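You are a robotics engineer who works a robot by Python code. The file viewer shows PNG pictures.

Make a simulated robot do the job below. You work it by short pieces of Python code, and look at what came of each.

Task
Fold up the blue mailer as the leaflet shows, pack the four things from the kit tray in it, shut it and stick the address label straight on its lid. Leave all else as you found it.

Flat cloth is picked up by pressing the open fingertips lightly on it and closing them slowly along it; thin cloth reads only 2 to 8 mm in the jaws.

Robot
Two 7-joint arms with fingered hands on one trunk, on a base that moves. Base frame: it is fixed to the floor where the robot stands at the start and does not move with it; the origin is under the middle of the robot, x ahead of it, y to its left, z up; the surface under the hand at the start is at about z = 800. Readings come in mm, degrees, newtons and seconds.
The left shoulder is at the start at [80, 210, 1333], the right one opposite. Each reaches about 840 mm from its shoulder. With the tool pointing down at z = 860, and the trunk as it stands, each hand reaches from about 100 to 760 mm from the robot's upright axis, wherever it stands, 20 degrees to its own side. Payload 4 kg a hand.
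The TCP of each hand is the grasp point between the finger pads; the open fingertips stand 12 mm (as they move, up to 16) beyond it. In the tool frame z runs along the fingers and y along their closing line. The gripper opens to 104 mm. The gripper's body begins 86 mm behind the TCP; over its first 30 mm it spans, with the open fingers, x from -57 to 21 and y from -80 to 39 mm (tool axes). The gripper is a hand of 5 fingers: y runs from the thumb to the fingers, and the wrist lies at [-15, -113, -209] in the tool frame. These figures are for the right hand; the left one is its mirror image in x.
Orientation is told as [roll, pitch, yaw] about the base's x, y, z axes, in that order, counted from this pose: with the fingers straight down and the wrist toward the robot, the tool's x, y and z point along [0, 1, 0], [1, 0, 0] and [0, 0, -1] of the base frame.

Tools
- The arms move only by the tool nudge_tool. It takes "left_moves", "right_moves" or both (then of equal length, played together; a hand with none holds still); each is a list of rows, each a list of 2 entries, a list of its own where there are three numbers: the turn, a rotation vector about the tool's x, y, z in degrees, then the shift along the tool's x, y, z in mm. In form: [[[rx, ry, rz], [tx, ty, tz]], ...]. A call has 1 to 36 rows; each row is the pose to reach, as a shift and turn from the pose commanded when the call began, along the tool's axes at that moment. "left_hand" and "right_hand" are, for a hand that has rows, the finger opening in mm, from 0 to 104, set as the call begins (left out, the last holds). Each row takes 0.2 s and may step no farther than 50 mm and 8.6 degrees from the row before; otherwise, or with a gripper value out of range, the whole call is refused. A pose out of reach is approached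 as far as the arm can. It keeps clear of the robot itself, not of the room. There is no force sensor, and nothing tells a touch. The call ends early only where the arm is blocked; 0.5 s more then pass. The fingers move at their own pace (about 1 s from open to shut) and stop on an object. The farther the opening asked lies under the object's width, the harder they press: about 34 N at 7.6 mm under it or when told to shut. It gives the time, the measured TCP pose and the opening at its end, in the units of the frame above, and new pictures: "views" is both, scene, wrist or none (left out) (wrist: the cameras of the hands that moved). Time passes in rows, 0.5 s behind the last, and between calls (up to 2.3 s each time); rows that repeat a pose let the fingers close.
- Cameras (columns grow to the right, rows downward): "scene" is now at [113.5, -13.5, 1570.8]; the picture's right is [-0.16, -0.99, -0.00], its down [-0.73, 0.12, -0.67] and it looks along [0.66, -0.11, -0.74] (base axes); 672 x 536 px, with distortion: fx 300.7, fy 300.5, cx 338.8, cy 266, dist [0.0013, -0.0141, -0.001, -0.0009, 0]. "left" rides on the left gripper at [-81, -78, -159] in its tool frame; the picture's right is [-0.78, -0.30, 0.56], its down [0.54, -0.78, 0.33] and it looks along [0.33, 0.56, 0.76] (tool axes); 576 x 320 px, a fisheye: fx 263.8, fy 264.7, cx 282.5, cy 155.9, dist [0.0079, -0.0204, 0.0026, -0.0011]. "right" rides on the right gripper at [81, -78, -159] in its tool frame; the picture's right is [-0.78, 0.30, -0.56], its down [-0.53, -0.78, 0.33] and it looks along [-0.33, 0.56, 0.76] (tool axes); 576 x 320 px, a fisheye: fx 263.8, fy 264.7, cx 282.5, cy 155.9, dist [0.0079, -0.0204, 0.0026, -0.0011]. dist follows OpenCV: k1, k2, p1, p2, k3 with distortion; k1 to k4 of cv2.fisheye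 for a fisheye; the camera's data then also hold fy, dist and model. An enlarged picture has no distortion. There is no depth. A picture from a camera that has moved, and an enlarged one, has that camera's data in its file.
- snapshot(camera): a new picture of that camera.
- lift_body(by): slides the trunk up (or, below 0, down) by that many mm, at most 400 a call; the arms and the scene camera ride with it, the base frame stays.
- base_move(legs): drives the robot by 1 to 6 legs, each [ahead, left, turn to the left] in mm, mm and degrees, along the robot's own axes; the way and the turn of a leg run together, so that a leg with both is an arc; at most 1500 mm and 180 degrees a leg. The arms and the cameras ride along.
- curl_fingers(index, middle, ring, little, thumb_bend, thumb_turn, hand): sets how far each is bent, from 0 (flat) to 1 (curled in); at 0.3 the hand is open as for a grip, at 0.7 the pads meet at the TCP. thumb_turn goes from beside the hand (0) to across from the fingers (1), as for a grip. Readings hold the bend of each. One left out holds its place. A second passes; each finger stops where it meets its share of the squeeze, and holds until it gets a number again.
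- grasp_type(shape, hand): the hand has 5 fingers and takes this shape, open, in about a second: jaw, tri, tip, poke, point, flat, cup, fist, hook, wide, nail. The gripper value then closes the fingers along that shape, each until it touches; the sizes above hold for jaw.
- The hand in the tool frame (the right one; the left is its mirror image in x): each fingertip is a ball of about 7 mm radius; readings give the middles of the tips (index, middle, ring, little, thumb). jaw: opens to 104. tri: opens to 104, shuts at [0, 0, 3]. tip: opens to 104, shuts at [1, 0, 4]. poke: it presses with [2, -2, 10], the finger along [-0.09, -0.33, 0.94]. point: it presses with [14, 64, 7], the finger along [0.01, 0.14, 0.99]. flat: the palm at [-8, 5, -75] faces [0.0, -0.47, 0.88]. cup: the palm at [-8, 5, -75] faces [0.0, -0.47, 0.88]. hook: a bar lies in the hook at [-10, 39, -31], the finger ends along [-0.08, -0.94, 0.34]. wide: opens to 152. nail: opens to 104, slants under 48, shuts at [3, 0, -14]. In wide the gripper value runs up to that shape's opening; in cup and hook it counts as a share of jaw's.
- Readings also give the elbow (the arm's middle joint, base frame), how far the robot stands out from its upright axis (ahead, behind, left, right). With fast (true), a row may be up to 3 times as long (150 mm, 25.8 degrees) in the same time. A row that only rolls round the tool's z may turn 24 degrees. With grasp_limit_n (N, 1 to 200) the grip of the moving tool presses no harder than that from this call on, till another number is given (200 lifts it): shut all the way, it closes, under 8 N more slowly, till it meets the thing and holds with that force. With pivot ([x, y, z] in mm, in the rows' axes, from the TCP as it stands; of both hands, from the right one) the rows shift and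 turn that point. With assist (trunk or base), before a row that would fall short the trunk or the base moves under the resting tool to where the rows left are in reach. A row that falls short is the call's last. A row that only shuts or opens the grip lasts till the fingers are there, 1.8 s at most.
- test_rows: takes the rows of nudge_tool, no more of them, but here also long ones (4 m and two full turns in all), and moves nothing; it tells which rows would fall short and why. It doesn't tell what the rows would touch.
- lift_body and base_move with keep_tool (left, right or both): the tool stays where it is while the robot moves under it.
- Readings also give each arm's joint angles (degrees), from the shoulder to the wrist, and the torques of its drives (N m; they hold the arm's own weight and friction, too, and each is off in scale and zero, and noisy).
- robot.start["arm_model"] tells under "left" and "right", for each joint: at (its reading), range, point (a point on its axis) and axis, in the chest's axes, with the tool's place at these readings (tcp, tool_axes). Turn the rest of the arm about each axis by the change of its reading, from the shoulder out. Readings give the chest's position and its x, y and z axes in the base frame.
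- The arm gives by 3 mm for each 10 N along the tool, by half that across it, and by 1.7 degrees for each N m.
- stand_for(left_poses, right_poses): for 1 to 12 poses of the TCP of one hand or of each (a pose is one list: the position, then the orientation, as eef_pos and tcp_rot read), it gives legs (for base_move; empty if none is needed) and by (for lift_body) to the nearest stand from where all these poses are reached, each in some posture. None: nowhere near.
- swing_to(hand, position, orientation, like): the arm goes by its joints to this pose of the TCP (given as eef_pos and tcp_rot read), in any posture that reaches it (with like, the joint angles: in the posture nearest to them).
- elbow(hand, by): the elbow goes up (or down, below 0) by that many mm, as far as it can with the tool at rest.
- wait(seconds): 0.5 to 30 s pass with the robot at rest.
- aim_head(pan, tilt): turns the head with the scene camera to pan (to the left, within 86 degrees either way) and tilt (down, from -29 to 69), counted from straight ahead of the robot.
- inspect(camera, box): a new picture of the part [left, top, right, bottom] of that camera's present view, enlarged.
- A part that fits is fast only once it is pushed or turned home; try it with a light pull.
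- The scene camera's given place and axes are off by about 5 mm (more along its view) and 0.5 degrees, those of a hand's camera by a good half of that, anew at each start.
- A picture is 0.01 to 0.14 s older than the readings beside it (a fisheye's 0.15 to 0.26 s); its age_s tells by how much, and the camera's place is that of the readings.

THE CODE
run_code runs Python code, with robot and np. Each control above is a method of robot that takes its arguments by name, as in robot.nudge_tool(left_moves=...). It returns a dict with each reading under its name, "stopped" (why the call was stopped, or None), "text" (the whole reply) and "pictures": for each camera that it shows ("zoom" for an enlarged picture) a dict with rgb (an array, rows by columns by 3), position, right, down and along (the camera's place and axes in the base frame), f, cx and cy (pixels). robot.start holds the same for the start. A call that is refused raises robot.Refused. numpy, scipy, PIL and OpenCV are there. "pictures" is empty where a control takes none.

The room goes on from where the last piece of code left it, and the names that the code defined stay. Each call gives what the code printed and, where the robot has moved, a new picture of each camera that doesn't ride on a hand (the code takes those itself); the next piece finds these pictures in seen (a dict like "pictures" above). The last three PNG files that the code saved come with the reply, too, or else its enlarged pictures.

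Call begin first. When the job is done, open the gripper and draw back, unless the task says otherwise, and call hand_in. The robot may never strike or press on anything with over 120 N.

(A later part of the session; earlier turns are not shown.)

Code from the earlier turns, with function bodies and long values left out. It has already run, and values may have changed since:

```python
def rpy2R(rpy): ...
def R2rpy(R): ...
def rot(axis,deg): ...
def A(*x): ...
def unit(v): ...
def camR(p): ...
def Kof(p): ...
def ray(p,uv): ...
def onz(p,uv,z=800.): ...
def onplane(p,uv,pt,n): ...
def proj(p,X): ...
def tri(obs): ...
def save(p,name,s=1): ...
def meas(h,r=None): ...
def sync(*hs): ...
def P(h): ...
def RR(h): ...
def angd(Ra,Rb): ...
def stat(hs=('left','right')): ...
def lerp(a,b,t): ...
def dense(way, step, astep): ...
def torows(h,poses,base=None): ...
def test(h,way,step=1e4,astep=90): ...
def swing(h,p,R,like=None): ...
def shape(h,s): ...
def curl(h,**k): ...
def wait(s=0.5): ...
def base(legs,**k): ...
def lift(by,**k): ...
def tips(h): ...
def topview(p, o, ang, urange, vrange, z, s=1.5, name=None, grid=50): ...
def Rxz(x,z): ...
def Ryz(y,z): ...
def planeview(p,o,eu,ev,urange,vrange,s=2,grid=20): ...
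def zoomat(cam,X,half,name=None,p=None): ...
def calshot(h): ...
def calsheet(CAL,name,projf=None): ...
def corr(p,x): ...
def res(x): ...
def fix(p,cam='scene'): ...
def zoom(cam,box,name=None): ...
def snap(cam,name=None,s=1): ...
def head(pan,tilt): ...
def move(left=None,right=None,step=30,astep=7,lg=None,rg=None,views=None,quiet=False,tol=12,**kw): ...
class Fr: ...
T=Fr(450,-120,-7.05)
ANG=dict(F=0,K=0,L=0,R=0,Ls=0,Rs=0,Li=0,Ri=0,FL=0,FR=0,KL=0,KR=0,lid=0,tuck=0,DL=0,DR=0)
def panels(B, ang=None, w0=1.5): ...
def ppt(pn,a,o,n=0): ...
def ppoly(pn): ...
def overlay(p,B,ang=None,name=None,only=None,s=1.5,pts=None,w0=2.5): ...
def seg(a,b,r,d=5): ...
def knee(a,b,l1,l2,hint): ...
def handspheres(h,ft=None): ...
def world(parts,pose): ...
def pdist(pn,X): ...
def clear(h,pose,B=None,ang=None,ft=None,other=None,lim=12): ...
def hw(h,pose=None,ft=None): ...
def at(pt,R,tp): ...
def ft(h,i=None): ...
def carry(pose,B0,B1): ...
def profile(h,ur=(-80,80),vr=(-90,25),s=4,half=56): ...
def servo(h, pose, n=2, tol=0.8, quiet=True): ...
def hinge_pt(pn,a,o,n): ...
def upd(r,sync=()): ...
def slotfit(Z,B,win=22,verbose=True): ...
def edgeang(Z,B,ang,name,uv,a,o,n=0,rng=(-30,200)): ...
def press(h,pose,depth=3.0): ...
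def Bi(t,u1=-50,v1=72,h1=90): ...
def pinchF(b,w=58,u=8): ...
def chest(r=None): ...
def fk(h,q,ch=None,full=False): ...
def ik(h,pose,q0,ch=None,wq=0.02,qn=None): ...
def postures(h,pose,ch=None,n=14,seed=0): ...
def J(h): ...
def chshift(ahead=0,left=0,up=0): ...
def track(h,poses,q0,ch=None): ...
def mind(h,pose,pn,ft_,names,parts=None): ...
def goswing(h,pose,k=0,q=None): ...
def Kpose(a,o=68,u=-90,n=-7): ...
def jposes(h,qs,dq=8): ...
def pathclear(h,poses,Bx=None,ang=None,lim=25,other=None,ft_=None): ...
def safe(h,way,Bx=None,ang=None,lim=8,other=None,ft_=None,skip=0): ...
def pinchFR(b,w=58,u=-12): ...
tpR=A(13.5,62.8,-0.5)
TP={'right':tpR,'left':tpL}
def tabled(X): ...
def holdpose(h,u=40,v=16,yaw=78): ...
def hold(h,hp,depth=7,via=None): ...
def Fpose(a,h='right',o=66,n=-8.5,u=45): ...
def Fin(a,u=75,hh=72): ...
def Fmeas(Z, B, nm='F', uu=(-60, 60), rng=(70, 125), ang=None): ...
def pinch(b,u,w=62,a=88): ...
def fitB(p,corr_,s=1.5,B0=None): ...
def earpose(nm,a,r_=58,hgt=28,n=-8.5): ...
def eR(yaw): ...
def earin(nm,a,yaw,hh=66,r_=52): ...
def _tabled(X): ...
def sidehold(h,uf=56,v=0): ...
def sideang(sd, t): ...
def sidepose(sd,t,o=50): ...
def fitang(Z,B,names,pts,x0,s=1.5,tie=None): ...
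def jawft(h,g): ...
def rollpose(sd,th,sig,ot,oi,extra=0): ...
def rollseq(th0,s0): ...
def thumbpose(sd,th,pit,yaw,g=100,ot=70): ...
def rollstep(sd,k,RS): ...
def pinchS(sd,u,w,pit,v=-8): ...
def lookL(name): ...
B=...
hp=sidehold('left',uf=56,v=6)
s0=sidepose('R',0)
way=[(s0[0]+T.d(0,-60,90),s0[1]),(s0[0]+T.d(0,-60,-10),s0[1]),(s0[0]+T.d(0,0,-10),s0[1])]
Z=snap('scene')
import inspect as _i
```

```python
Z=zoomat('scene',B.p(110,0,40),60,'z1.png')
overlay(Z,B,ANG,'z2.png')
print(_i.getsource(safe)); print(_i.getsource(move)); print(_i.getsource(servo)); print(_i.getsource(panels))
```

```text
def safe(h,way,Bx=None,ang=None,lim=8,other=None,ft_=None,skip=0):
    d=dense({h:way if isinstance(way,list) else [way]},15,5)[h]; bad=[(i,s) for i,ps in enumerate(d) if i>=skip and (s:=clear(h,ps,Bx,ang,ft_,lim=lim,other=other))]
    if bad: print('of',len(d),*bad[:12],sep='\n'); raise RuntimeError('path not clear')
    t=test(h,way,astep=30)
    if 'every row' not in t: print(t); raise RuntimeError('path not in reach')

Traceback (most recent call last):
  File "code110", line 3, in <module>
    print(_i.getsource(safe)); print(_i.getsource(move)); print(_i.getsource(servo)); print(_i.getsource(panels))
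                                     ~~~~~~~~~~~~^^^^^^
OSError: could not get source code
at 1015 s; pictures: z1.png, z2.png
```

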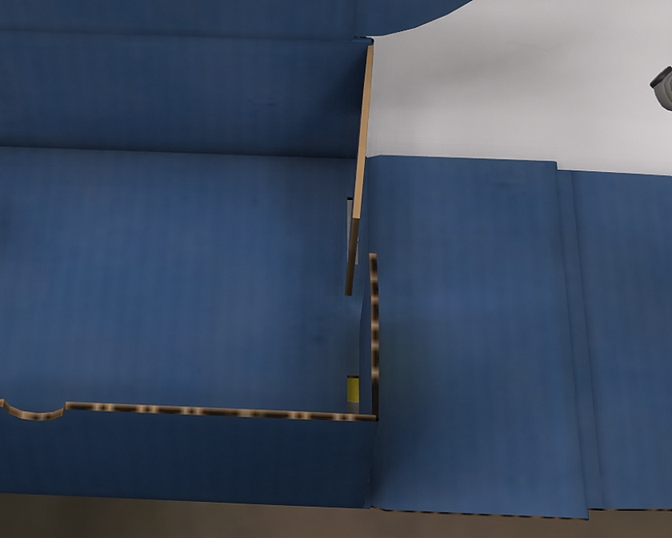

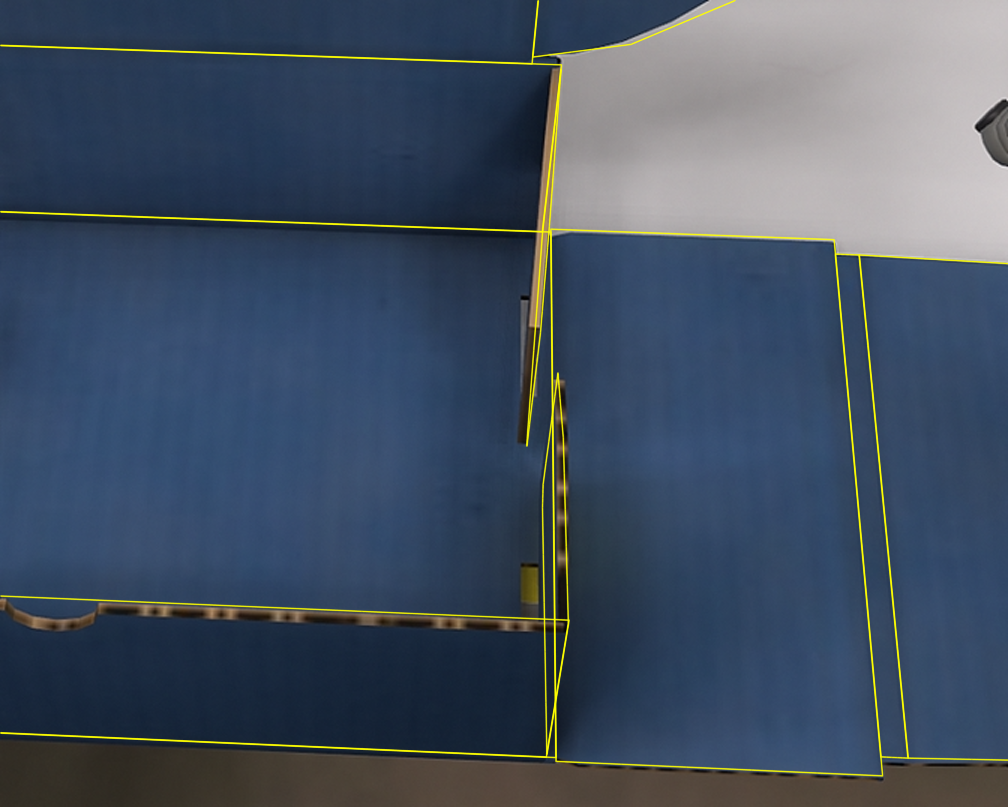

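```python
for yaw in (30,40,55,70):
    e=earin('KR',104,yaw); 
    way=[(e[0]+B.d(0,-10,80),e[1]),(e[0]+B.d(0,0,30),e[1]),e]
    try:
        safe('right',way,B,ANG,lim=4,other=hw('left')); print(yaw,'ok', [clear('right',earin('KR',a,yaw),B,{**ANG,'KR':a},None,lim=6,other=hw('left')) for a in (100,94,89)])
    except Exception as ex: print(yaw,ex)
```

```text
30 ok ['index/KR:0', 'index/KR:0', 'index/KR:0']
40 ok ['index/KR:0', 'index/KR:0', 'index/KR:0']
of
14
(12, 'little/DR:4')
(13, 'little/DR:3')
55 path not clear
of
14
(8, 'little/DR:1 palm/DR:2')
(9, 'little/DR:-3 palm/DR:-2')
(10, 'little/DR:-6 palm/DR:-5')
(11, 'little/DR:-9 palm/DR:-8')
(12, 'little/DR:-10 palm/DR:-8')
(13, 'little/DR:-10 palm/DR:-9')
70 path not clear
at 1015 s; pictures: scene
```

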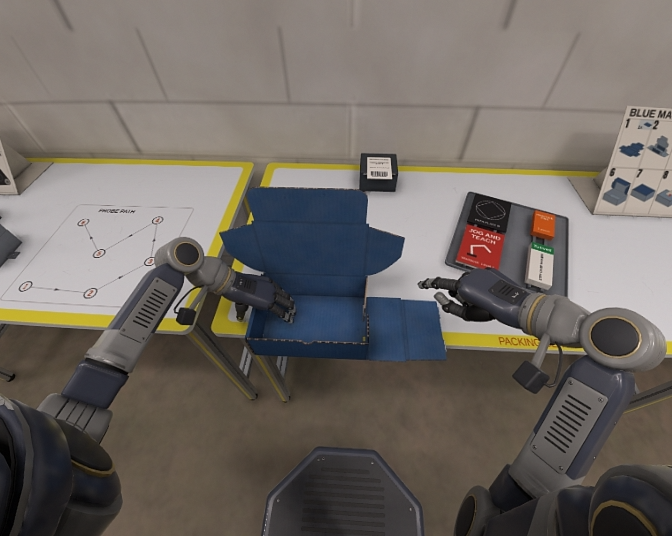

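```python
e=earin('KR',104,35)
way=[(e[0]+B.d(0,-10,80),e[1]),(e[0]+B.d(0,0,30),e[1])]
safe('right',way+[e],B,ANG,lim=4,other=hw('left'))
move(right=way,step=25,quiet=True); servo('right',way[-1])
move(right=[e],step=8,quiet=True)
print(B.inv(tips('right'))[0])
move(right=[earin('KR',a,35) for a in (98,94,90.5)],step=3,quiet=True)
print(B.inv(tips('right'))[0])
Z=zoomat('scene',B.p(110,0,40),60,'z1.png')
move(right=[earin('KR',a,35) for a in (96,102)],step=4,quiet=True)
Z=zoomat('scene',B.p(110,0,40),60,'z2.png')
```

```text
[101.   30.7  68.1]
[113.8  27.4  67.9]
at 1023 s; pictures: scene, z1.png, z2.png
```

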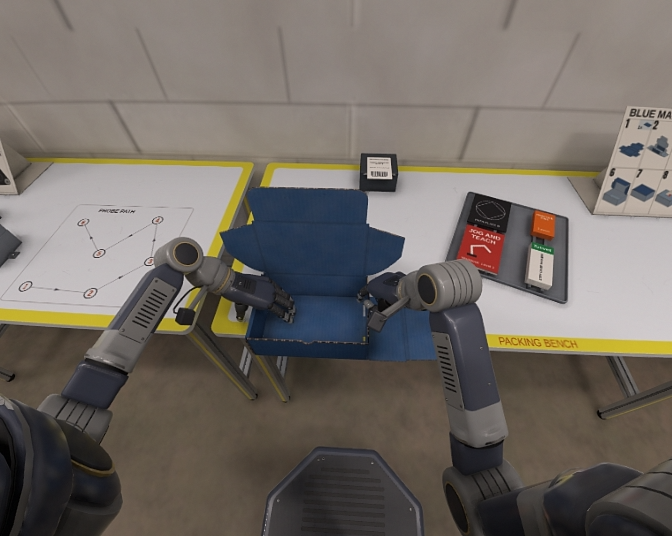

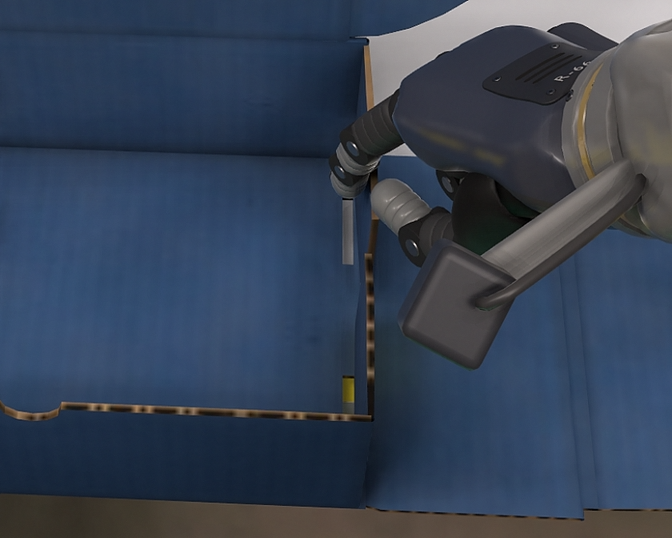

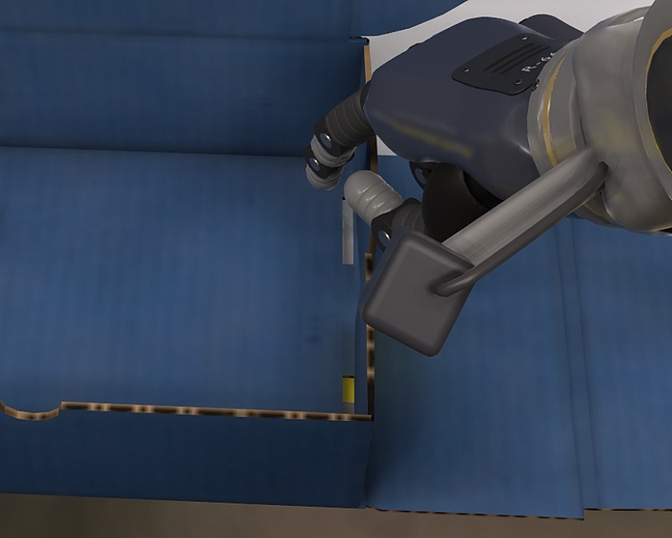

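```python
ANG['KR']=90
e=earin('KR',102,35)
move(right=[(e[0]+B.d(0,0,30),e[1]),(e[0]+B.d(0,-10,80),e[1]),(e[0]+B.d(130,-90,110),e[1])],step=25,quiet=True)
Z=zoomat('scene',B.p(110,0,40),60,'z1.png'); overlay(Z,B,ANG,'z1.png')
s0=sidepose('R',0)
way=[(s0[0]+T.d(0,-60,90),s0[1]),(s0[0]+T.d(0,-60,-10),s0[1]),(s0[0]+T.d(0,0,-10),s0[1])]
safe('right',way,B,ANG,lim=4,other=hw('left'))
move(right=way[:2],step=25,quiet=True); servo('right',way[1])
print(T.inv(tips('right'))); stat()
```

```text
[[ 262.6  -86.3  -25.5]
 [ 302.6 -166.6  -48.4]
 [ 318.5 -171.1  -46.7]
 [ 331.2 -172.1  -44.6]
 [ 267.4 -126.5  -35.5]]
left pos [495.8  -8.2 811.9] rpy [  0.5  -1.7 -94.4] err [-0.9  0.8  8. ] 1.8 grip 101.4 J [62, 41, -75, 82, 77, -84, -78] elb [241, 210, 983]
right pos [ 296.8 -386.6  723.8] rpy [ -0.1 -54.    3.9] err [0. 0. 0.] 0.0 grip 0.0 J [79, -31, 8, 72, 88, -98, -139] elb [87, -205, 964]
t 1030.5 stopped None
at 1030 s; pictures: scene, z1.png
```

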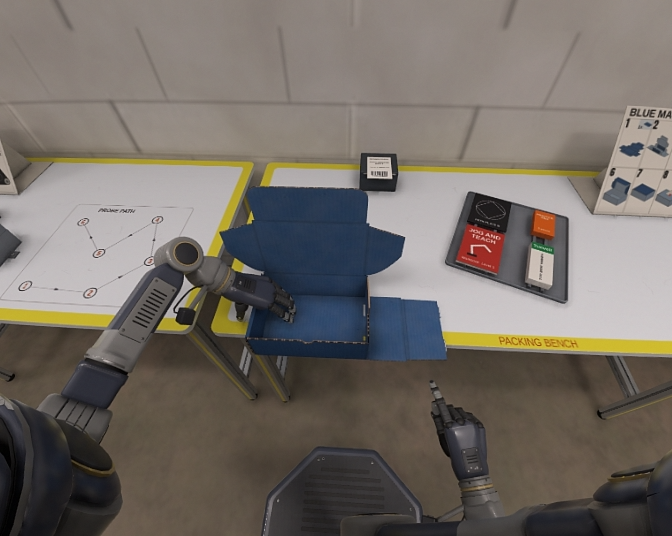

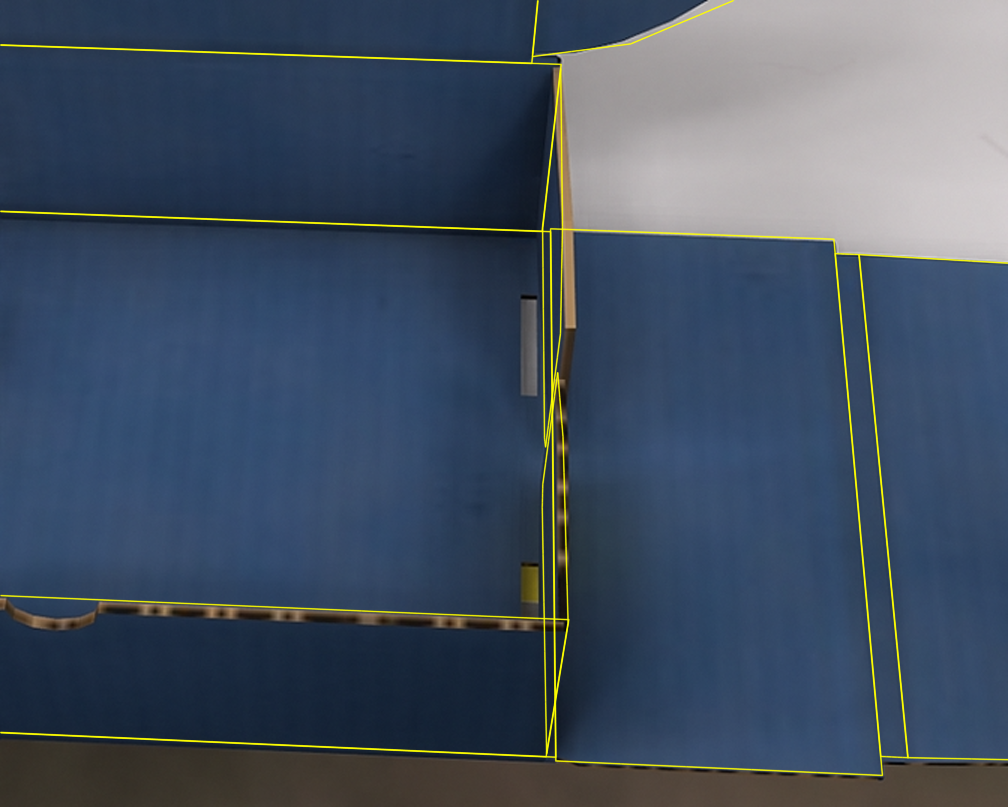

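```python
ANG['KR']=87
print(test('right',[way[2]]+[sidepose('R',t) for t in (0,10,20,32,45,58,70,80,90,103,116,130,145,160,172,183)],astep=30))
move(right=[way[2]],step=12,quiet=True); print(T.inv(tips('right'))[0])
move(right=[sidepose('R',t) for t in (0,10,20,32,45)],step=8,quiet=True)
print(B.inv(tips('right'))[0]); stat()
Z=zoomat('scene',B.p(150,0,60),90,'z1.png'); overlay(Z,B,{**ANG,**sideang('R',45)},'z1.png')
```

```text
every row is in reach
right fingertips at the last pose, as now bent (base frame): [[443.0, -174.0, 871.0], [414.0, -235.0, 936.0], [423.0, -247.0, 942.0], [432.0, -256.0, 946.0], [420.0, -192.0, 901.0]]
[263.2 -26.1 -25.1]
[221.2 -55.2 105.2]
left pos [495.8  -8.3 812.1] rpy [  0.5  -1.8 -94.3] err [-0.9  0.7  8.2] 1.9 grip 101.6 J [62, 41, -75, 82, 77, -84, -78] elb [241, 210, 983]
right pos [ 362.3 -359.3  858.7] rpy [  0.3 -47.7  13.1] err [-0.2  1.3  1.2] 0.5 grip 0.0 J [77, -44, -9, 111, 79, -87, -112] elb [70, -154, 1011]
t 1036.6 stopped None
at 1037 s; pictures: scene, z1.png
```

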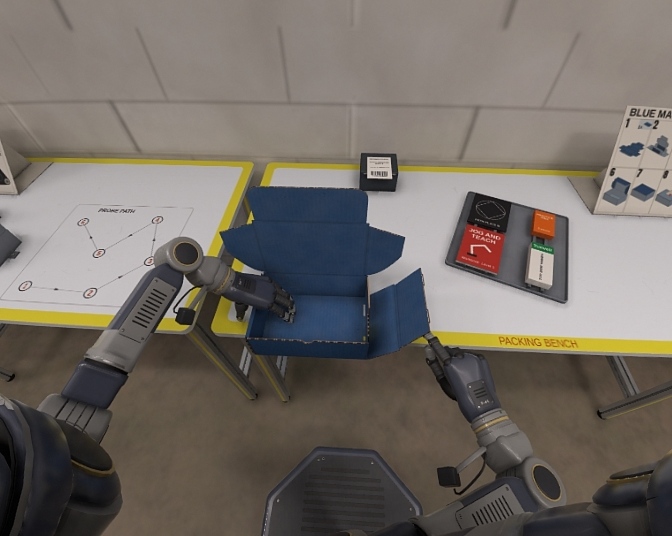

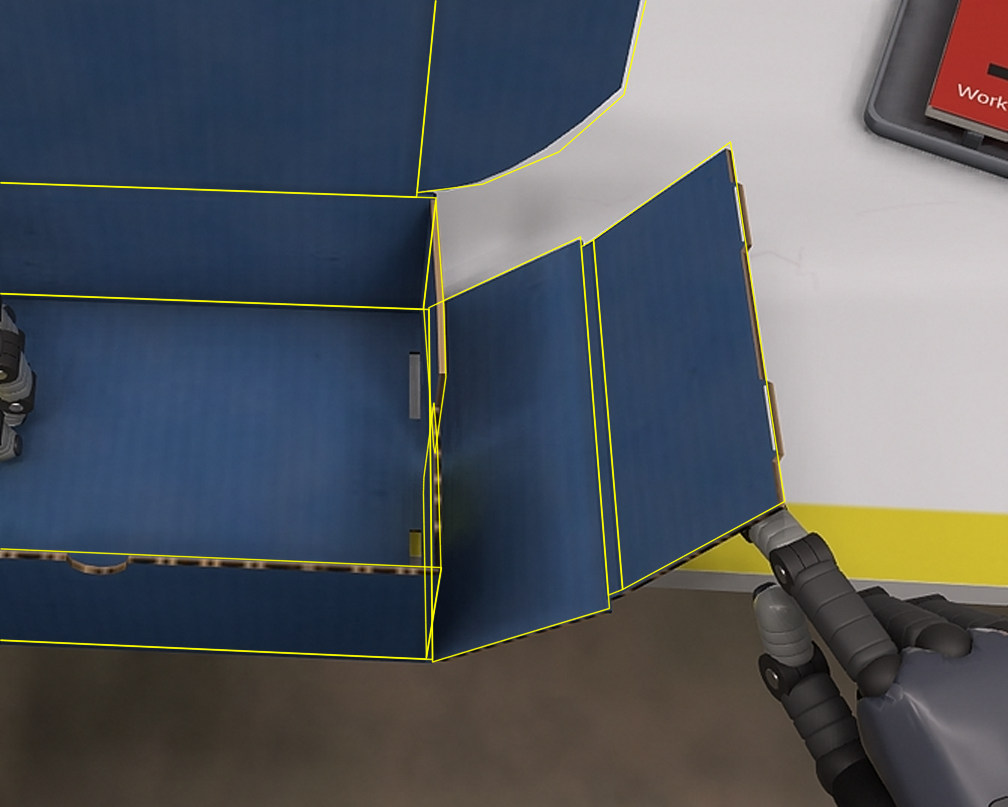

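```python
move(right=[sidepose('R',t) for t in (58,70,80)],step=8,quiet=True)
print(B.inv(tips('right'))[0]); stat()
Z=zoomat('scene',B.p(130,0,80),90,'z1.png'); overlay(Z,B,{**ANG,**sideang('R',80)},'z1.png')
```

```text
[135.4 -46.9 149.7]
left pos [496.   -8.5 811.9] rpy [  0.5  -1.8 -94.3] err [-0.7  0.5  8. ] 1.9 grip 101.5 J [62, 41, -75, 82, 77, -84, -78] elb [238, 213, 984]
right pos [ 380.2 -284.5  909.2] rpy [  0.2 -40.   24.9] err [0.5 0.6 1.9] 0.4 grip 0.0 J [74, -53, -24, 126, 59, -83, -102] elb [50, -132, 1043]
t 1039.8 stopped None
at 1040 s; pictures: scene, z1.png
```

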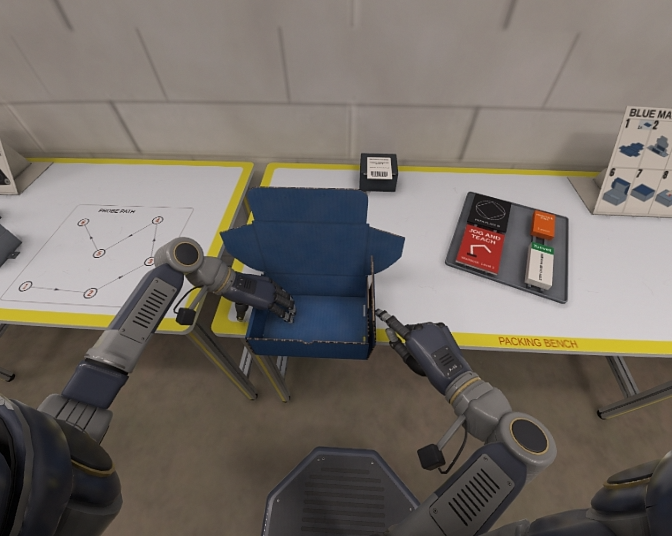

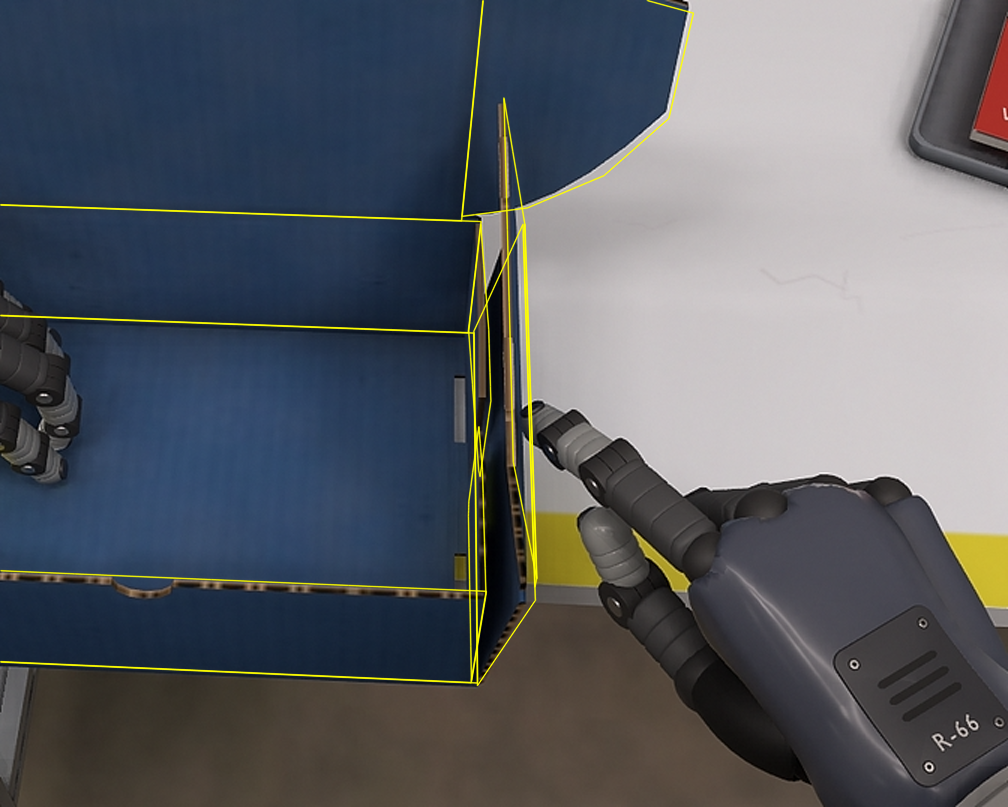

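```python
r=robot.elbow(hand='right',by=-80); print(r['text'][:300]); 
wait(0.5); stat()
print(test('right',[sidepose('R',t) for t in (90,103,116,130,145,160,172,183)],astep=30))
move(right=[sidepose('R',t) for t in (90,103,116,130)],step=8,quiet=True)
print(B.inv(tips('right'))[0]); stat()
Z=zoomat('scene',B.p(110,0,80),90,'z1.png'); overlay(Z,B,{**ANG,**sideang('R',130)},'z1.png')
```

```text
clock: 1040.3
left_eef_pos: [496.0, -8.5, 811.9]
left_tcp_rot: [0.5, -1.8, -94.3]
left_grip_width: 101.5
left_shape: jaw
left_bend: [0.31, 0.3, 0.3, 0.32, 0.3, 0.97]
left_fingertips: [[-6.0, 58.6, 2.5], [10.9, 59.5, 3.7], [28.7, 59.2, 1.0], [41.9, 54.6, -18.1], [-0.7, -58.7, 2.7]]
left_joint angles:
left pos [495.9  -8.5 812. ] rpy [  0.5  -1.8 -94.3] err [-0.8  0.5  8.1] 1.9 grip 101.6 J [62, 41, -75, 82, 77, -84, -78] elb [238, 213, 984]
right pos [ 380.3 -284.8  909.3] rpy [  0.1 -40.1  25. ] err [0.6 0.3 2. ] 0.3 grip 96.1 J [74, -53, -24, 126, 59, -83, -102] elb [50, -132, 1043]
t 1040.8 stopped None
every row is in reach
right fingertips at the last pose, as now bent (base frame): [[443.0, -175.0, 872.0], [414.0, -235.0, 936.0], [423.0, -247.0, 942.0], [432.0, -256.0, 946.0], [420.0, -192.0, 901.0]]
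[ 70.6 -28.8 126.9]
left pos [495.9  -8.6 812.1] rpy [  0.5  -1.8 -94.3] err [-0.8  0.4  8.2] 1.9 grip 101.4 J [62, 41, -75, 82, 77, -84, -78] elb [240, 212, 983]
right pos [ 405.2 -234.8  899.4] rpy [  0.2 -26.5  36.8] err [0.5 1.  1.7] 0.4 grip 0.0 J [77, -49, -49, 125, 29, -83, -88] elb [57, -143, 1024]
t 1043.3 stopped None
at 1043 s; pictures: scene, z1.png
```

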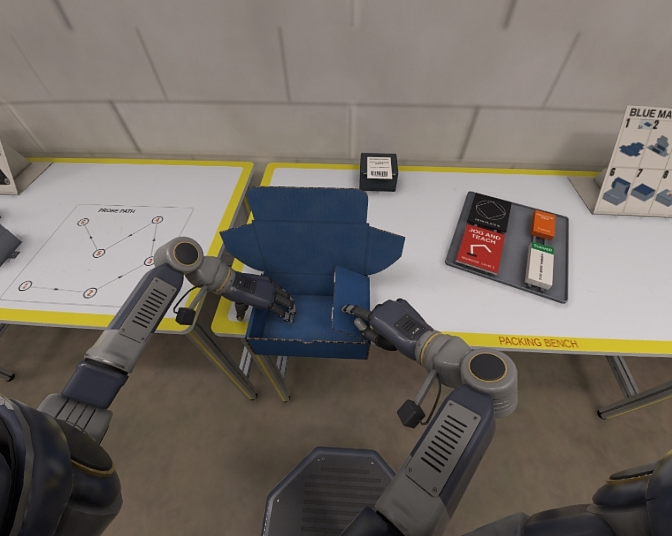

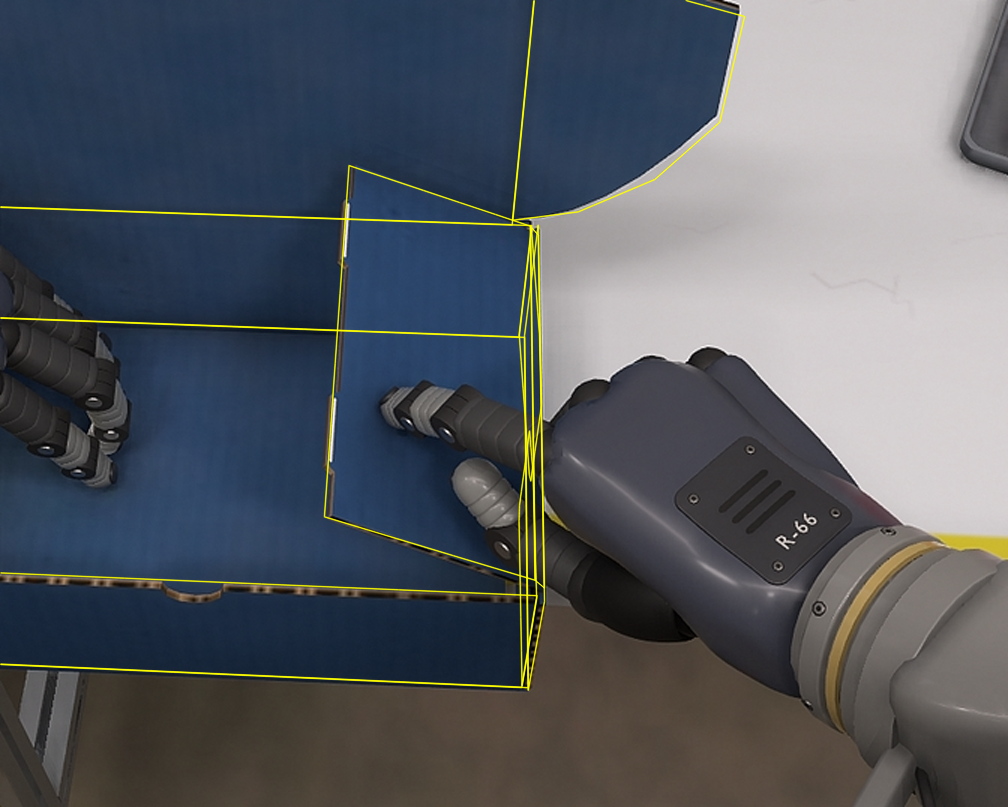

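```python
move(right=[sidepose('R',t) for t in (145,160)],step=8,quiet=True)
print(B.inv(tips('right'))[0]); stat()
Z=zoomat('scene',B.p(110,0,80),90,'z1.png'); overlay(Z,B,{**ANG,**sideang('R',160)},'z1.png')
```

```text
[ 56.8 -30.2  97.1]
left pos [496.2  -8.4 812.1] rpy [  0.5  -1.9 -94.3] err [-0.5  0.6  8.2] 2.0 grip 101.4 J [62, 41, -75, 82, 77, -84, -78] elb [238, 212, 983]
right pos [ 406.2 -228.   886.9] rpy [ 0.  -9.8 43.5] err [-1.   1.8  1.6] 0.3 grip 95.9 J [84, -44, -71, 122, 4, -90, -74] elb [84, -162, 997]
t 1044.5 stopped None
at 1044 s; pictures: scene, z1.png
```

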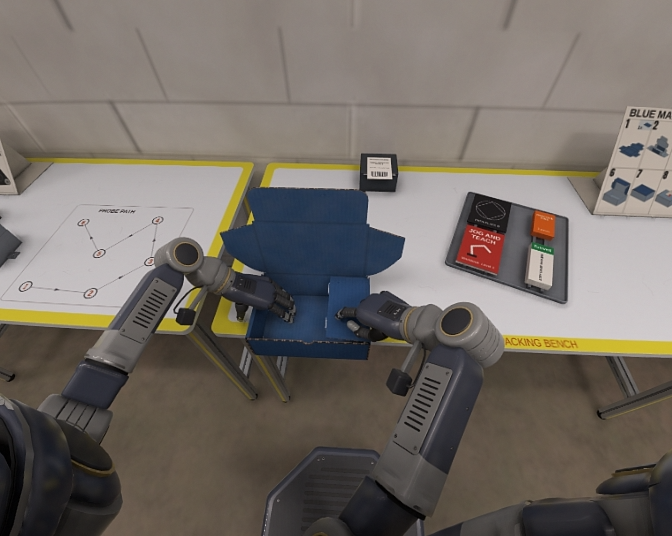

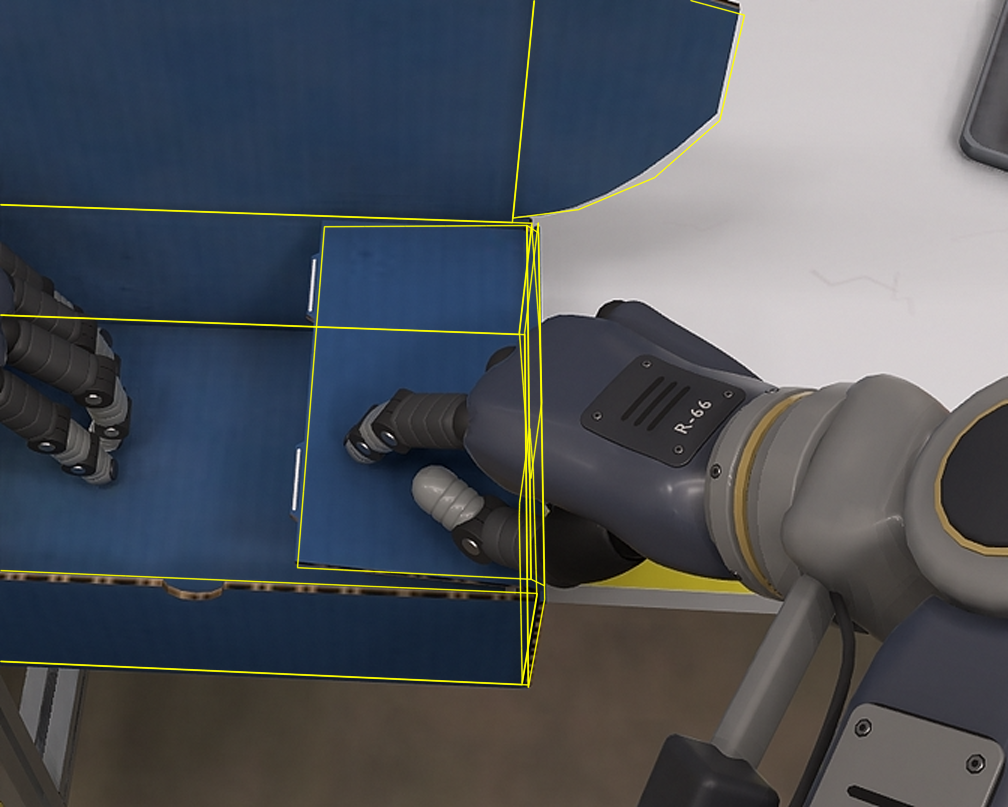

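```python
move(right=[sidepose('R',t) for t in (172,183)],step=8,quiet=True)
print(B.inv(tips('right'))[0]); stat()
Z=zoomat('scene',B.p(110,0,80),90,'z1.png'); overlay(Z,B,{**ANG,**sideang('R',183)},'z1.png')
e=sidepose('R',160)
way=[sidepose('R',172),e,(e[0]+B.d(15,0,45),e[1]),(e[0]+B.d(50,0,95),e[1]),(e[0]+B.d(150,-10,125),B.R(0,-25,70))]
print(test('right',way,astep=30))
print([clear('right',w,B,ANG,None,lim=10,other=hw('left')) for w in way])
```

```text
[ 56.  -29.6  71.1]
left pos [495.9  -8.7 811.9] rpy [  0.5  -1.9 -94.4] err [-0.8  0.3  8. ] 2.0 grip 101.1 J [62, 41, -75, 82, 77, -84, -78] elb [238, 212, 983]
right pos [ 408.8 -227.4  878.1] rpy [ 0.3  7.  43.6] err [1.8 1.1 0.8] 0.3 grip 95.9 J [91, -46, -89, 114, -20, -94, -65] elb [108, -158, 1006]
t 1045.7 stopped None
every row is in reach
right fingertips at the last pose, as now bent (base frame): [[394.0, -320.0, 1037.0], [376.0, -409.0, 1060.0], [387.0, -420.0, 1064.0], [397.0, -427.0, 1067.0], [373.0, -354.0, 1049.0]]
['', '', '', '', '']
at 1046 s; pictures: scene, z1.png
```

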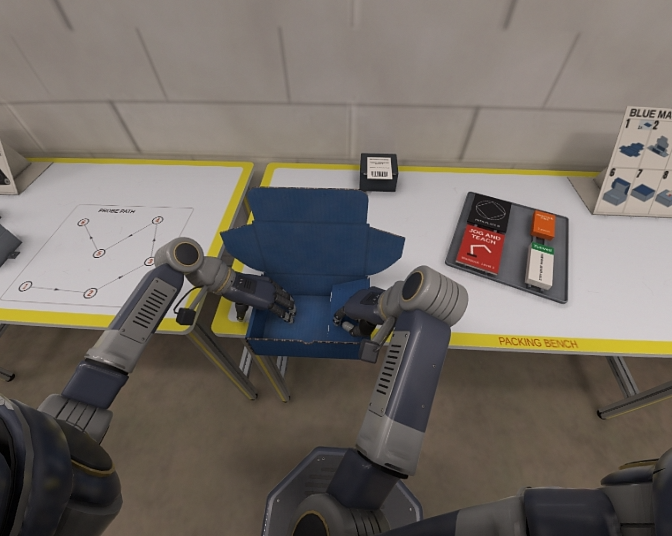

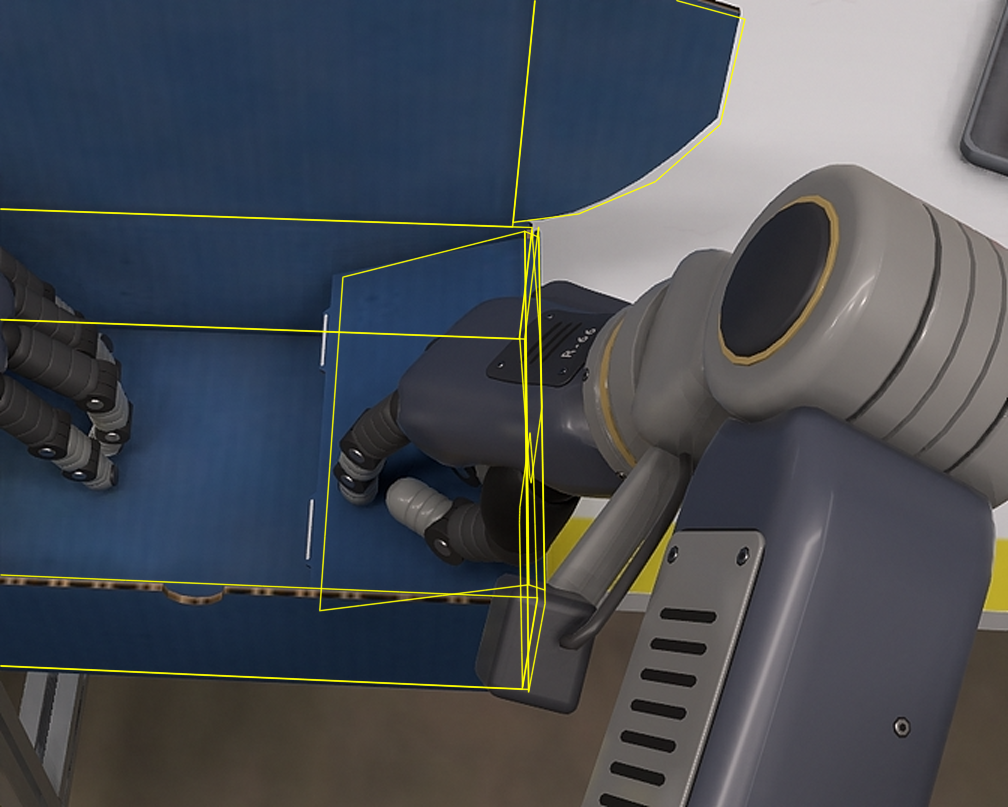

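```python
move(right=way[:2],step=8,quiet=True)
move(right=way[2:],step=18,quiet=True)
stat()
Z=zoomat('scene',B.p(130,0,80),90,'z1.png'); overlay(Z,B,{**ANG,'R':69,'Rs':39,'Ri':39},'z1.png')
```

```text
left pos [497.3  -9.7 811.8] rpy [  0.5  -1.6 -94.6] err [ 0.6 -0.7  7.9] 1.7 grip 100.9 J [62, 41, -75, 82, 77, -84, -78] elb [240, 210, 984]
right pos [ 378.5 -378.2 1008.9] rpy [  0.1 -25.2  63.5] err [-2.3 -0.5 -1.4] 0.3 grip 95.9 J [76, 28, -51, 116, 91, -100, -50] elb [97, -502, 945]
t 1051.8 stopped None
at 1052 s; pictures: scene, z1.png
```

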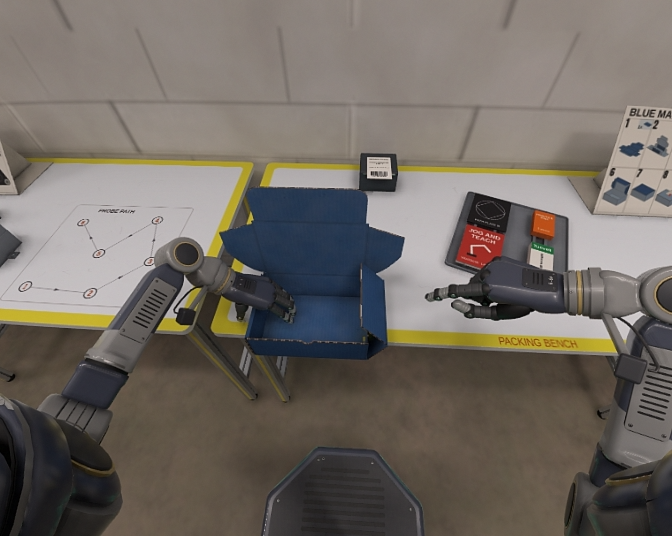

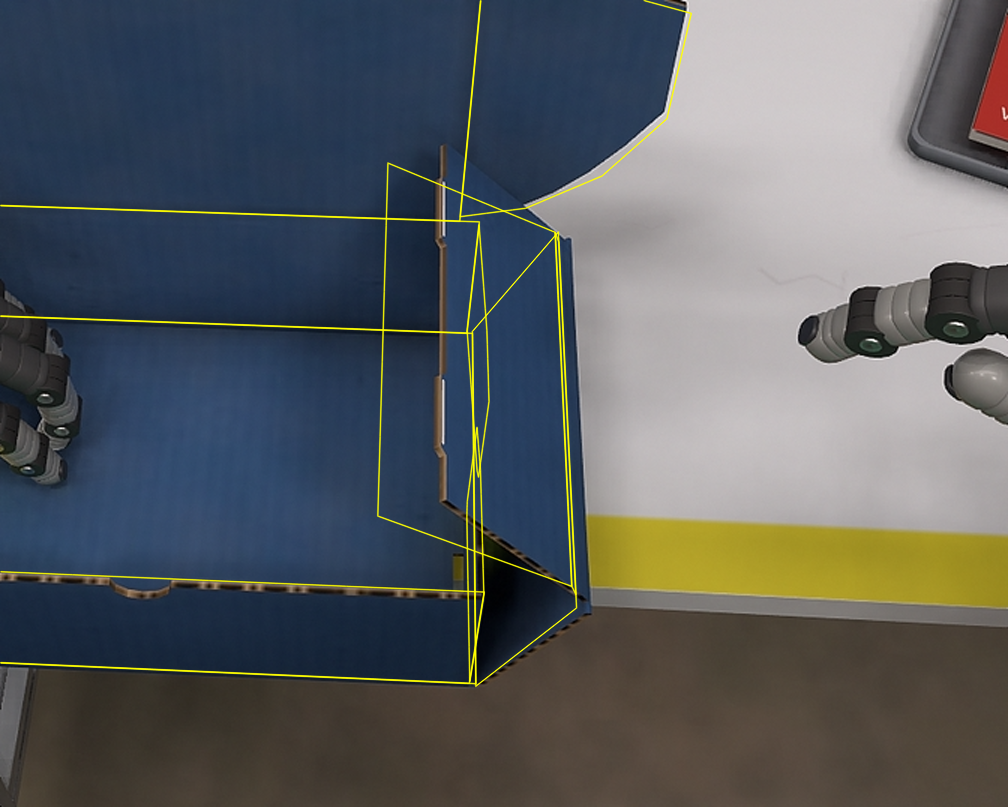

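```python
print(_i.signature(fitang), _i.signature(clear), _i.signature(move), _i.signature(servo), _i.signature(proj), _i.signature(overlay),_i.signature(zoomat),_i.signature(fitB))
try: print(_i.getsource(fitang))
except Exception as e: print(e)
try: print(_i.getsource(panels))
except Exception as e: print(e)
overlay(Z,B,{**ANG,'R':65,'Rs':32,'Ri':32},'z1.png')
```

```text
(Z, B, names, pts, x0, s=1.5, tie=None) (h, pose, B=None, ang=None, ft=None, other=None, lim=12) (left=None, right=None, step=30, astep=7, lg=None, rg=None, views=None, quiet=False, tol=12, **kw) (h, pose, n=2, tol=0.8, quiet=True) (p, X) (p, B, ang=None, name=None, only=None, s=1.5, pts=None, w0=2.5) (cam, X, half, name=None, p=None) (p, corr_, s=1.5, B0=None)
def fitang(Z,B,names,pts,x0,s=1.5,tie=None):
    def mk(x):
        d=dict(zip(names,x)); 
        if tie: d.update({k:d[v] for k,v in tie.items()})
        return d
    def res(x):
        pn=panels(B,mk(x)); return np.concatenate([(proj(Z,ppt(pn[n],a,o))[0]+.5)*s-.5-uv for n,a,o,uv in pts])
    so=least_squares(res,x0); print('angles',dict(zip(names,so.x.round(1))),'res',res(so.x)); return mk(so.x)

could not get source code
at 1052 s; pictures: z1.png
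```

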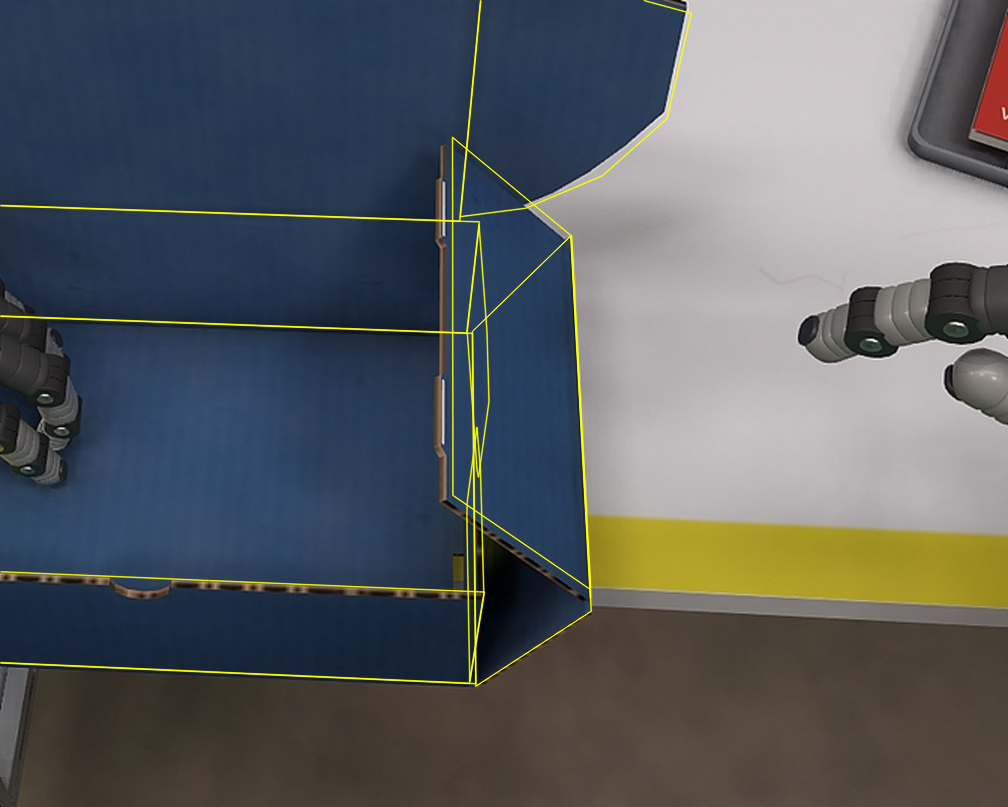

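```python
rest={'R':65,'Rs':34,'Ri':34}
shape('jaw','right') if False else None
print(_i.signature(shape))
RS=[rollpose('R',*q) for q in rollseq(65,68)]
RS2=[rollpose('R',*q) for q in rollseq(69,78)]
for a,b in zip(RS,RS2): print(B.inv(a[0][0]),R2rpy(a[0][1]),round(a[1],1),'|',B.inv(b[0][0]),R2rpy(b[0][1]),round(b[1],1))
pre=[thumbpose('R',54,-50,72),thumbpose('R',65,-49,72),thumbpose('R',78,-44,80),thumbpose('R',87,-38,88)]
angs=[rest,rest,{**rest,'R':78},{**rest,'R':87}]
for ps,a in zip(pre,angs): print(B.inv(ps[0]),clear('right',ps,B,{**ANG,**a},jawft('right',100),other=hw('left'),lim=12))
```

```text
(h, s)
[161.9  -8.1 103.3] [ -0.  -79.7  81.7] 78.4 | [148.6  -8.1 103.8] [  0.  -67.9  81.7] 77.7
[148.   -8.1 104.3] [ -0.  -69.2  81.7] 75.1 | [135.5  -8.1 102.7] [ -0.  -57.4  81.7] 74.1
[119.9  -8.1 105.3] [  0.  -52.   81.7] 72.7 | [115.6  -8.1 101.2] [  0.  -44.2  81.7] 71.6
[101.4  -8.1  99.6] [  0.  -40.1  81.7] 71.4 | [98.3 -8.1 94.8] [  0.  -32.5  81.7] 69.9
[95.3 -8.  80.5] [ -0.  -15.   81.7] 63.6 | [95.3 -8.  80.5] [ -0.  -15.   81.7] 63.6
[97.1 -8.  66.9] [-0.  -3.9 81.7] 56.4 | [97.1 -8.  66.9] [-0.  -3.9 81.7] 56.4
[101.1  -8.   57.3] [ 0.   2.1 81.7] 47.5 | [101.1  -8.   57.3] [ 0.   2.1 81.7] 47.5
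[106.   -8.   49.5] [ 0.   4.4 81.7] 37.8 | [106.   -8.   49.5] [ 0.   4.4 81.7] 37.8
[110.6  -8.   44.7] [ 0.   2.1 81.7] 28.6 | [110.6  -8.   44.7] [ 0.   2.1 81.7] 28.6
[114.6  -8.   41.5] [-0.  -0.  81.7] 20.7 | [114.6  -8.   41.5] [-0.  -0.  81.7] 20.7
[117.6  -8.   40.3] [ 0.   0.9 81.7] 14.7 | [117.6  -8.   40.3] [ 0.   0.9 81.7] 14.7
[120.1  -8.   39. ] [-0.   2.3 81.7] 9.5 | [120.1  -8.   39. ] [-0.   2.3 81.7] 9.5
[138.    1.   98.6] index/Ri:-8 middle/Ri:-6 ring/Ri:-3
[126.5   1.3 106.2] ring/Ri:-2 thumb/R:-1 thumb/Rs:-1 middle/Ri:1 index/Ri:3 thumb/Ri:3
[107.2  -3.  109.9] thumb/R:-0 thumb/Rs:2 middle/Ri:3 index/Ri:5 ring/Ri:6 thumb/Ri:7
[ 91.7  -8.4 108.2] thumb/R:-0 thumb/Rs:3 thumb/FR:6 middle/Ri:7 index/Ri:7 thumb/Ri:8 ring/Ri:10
at 1052 s; pictures: none, as the robot has not moved
```

```python
def ipose(th,s,n,pit,yaw,o=58,a=-30):
    pn=panels(B,{'R':th,'Rs':s,'Ri':s})['Ri']; return at(ppt(pn,a,o,n),B.R(0,pit,yaw),TP['right'])
way=[ipose(65,34,-45,-26,55),ipose(65,34,-14,-26,50),ipose(78,34,-8.5,-25,46),sidepose('R',136)]
for w,a in zip(way,[rest,rest,{**rest,'R':78},sideang('R',136)]): print(B.inv(w[0]),clear('right',w,B,{**ANG,**a},None,other=hw('left'),lim=12))
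way2=[sidepose('R',t) for t in (145,160,172,183,190)]
for t,w in zip((145,160,172,183,190),way2): print(t,clear('right',w,B,{**ANG,**sideang('R',t)},None,other=hw('left'),lim=8))
print(test('right',way+way2,astep=30))
```

```text
[205.1 -51.2 129.7] 
[180.3 -55.8 108.5] index/Ri:5
[145.2 -59.7 102.6] index/Ri:-0
[119.1 -61.3  95.6] index/Ri:-1
145 index/Ri:-1
160 index/Ri:-1
172 index/Ri:-1
183 index/Ri:-1
190 index/Ri:-1
every row is in reach
right fingertips at the last pose, as now bent (base frame): [[443.0, -177.0, 863.0], [419.0, -232.0, 933.0], [428.0, -245.0, 939.0], [437.0, -253.0, 943.0], [422.0, -191.0, 896.0]]
at 1052 s; pictures: scene
```

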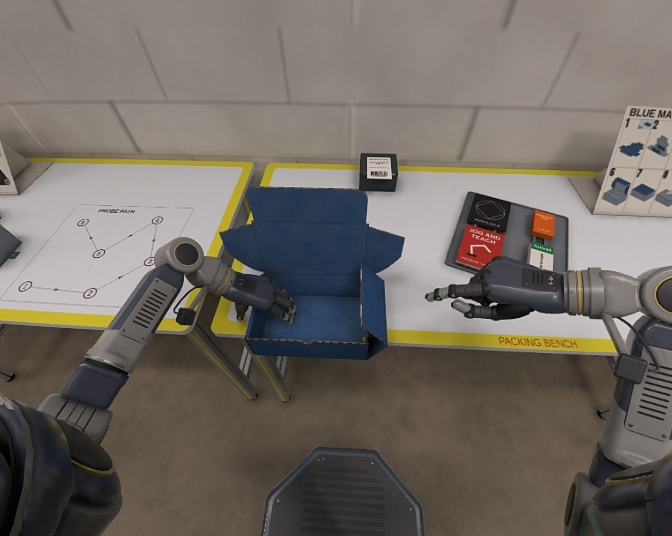

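```python
move(right=way[:1],step=20,quiet=True)
move(right=way[1:]+way2[:3],step=8,quiet=True)
Z=zoomat('scene',B.p(110,0,80),90,'z1.png'); overlay(Z,B,{**ANG,**sideang('R',172)},'z1.png')
stat()
```

```text
left pos [497.6  -9.8 812.7] rpy [  0.5  -1.8 -94.5] err [ 0.9 -0.8  8.8] 1.9 grip 101.8 J [62, 41, -75, 82, 77, -84, -78] elb [236, 213, 983]
right pos [ 407.4 -227.2  880.7] rpy [ 0.1 -1.2 43.2] err [ 0.6  1.  -0.6] 0.5 grip 0.1 J [29, 5, -51, 119, 20, -86, -21] elb [98, -396, 915]
t 1058.6 stopped None
at 1059 s; pictures: scene, z1.png
```

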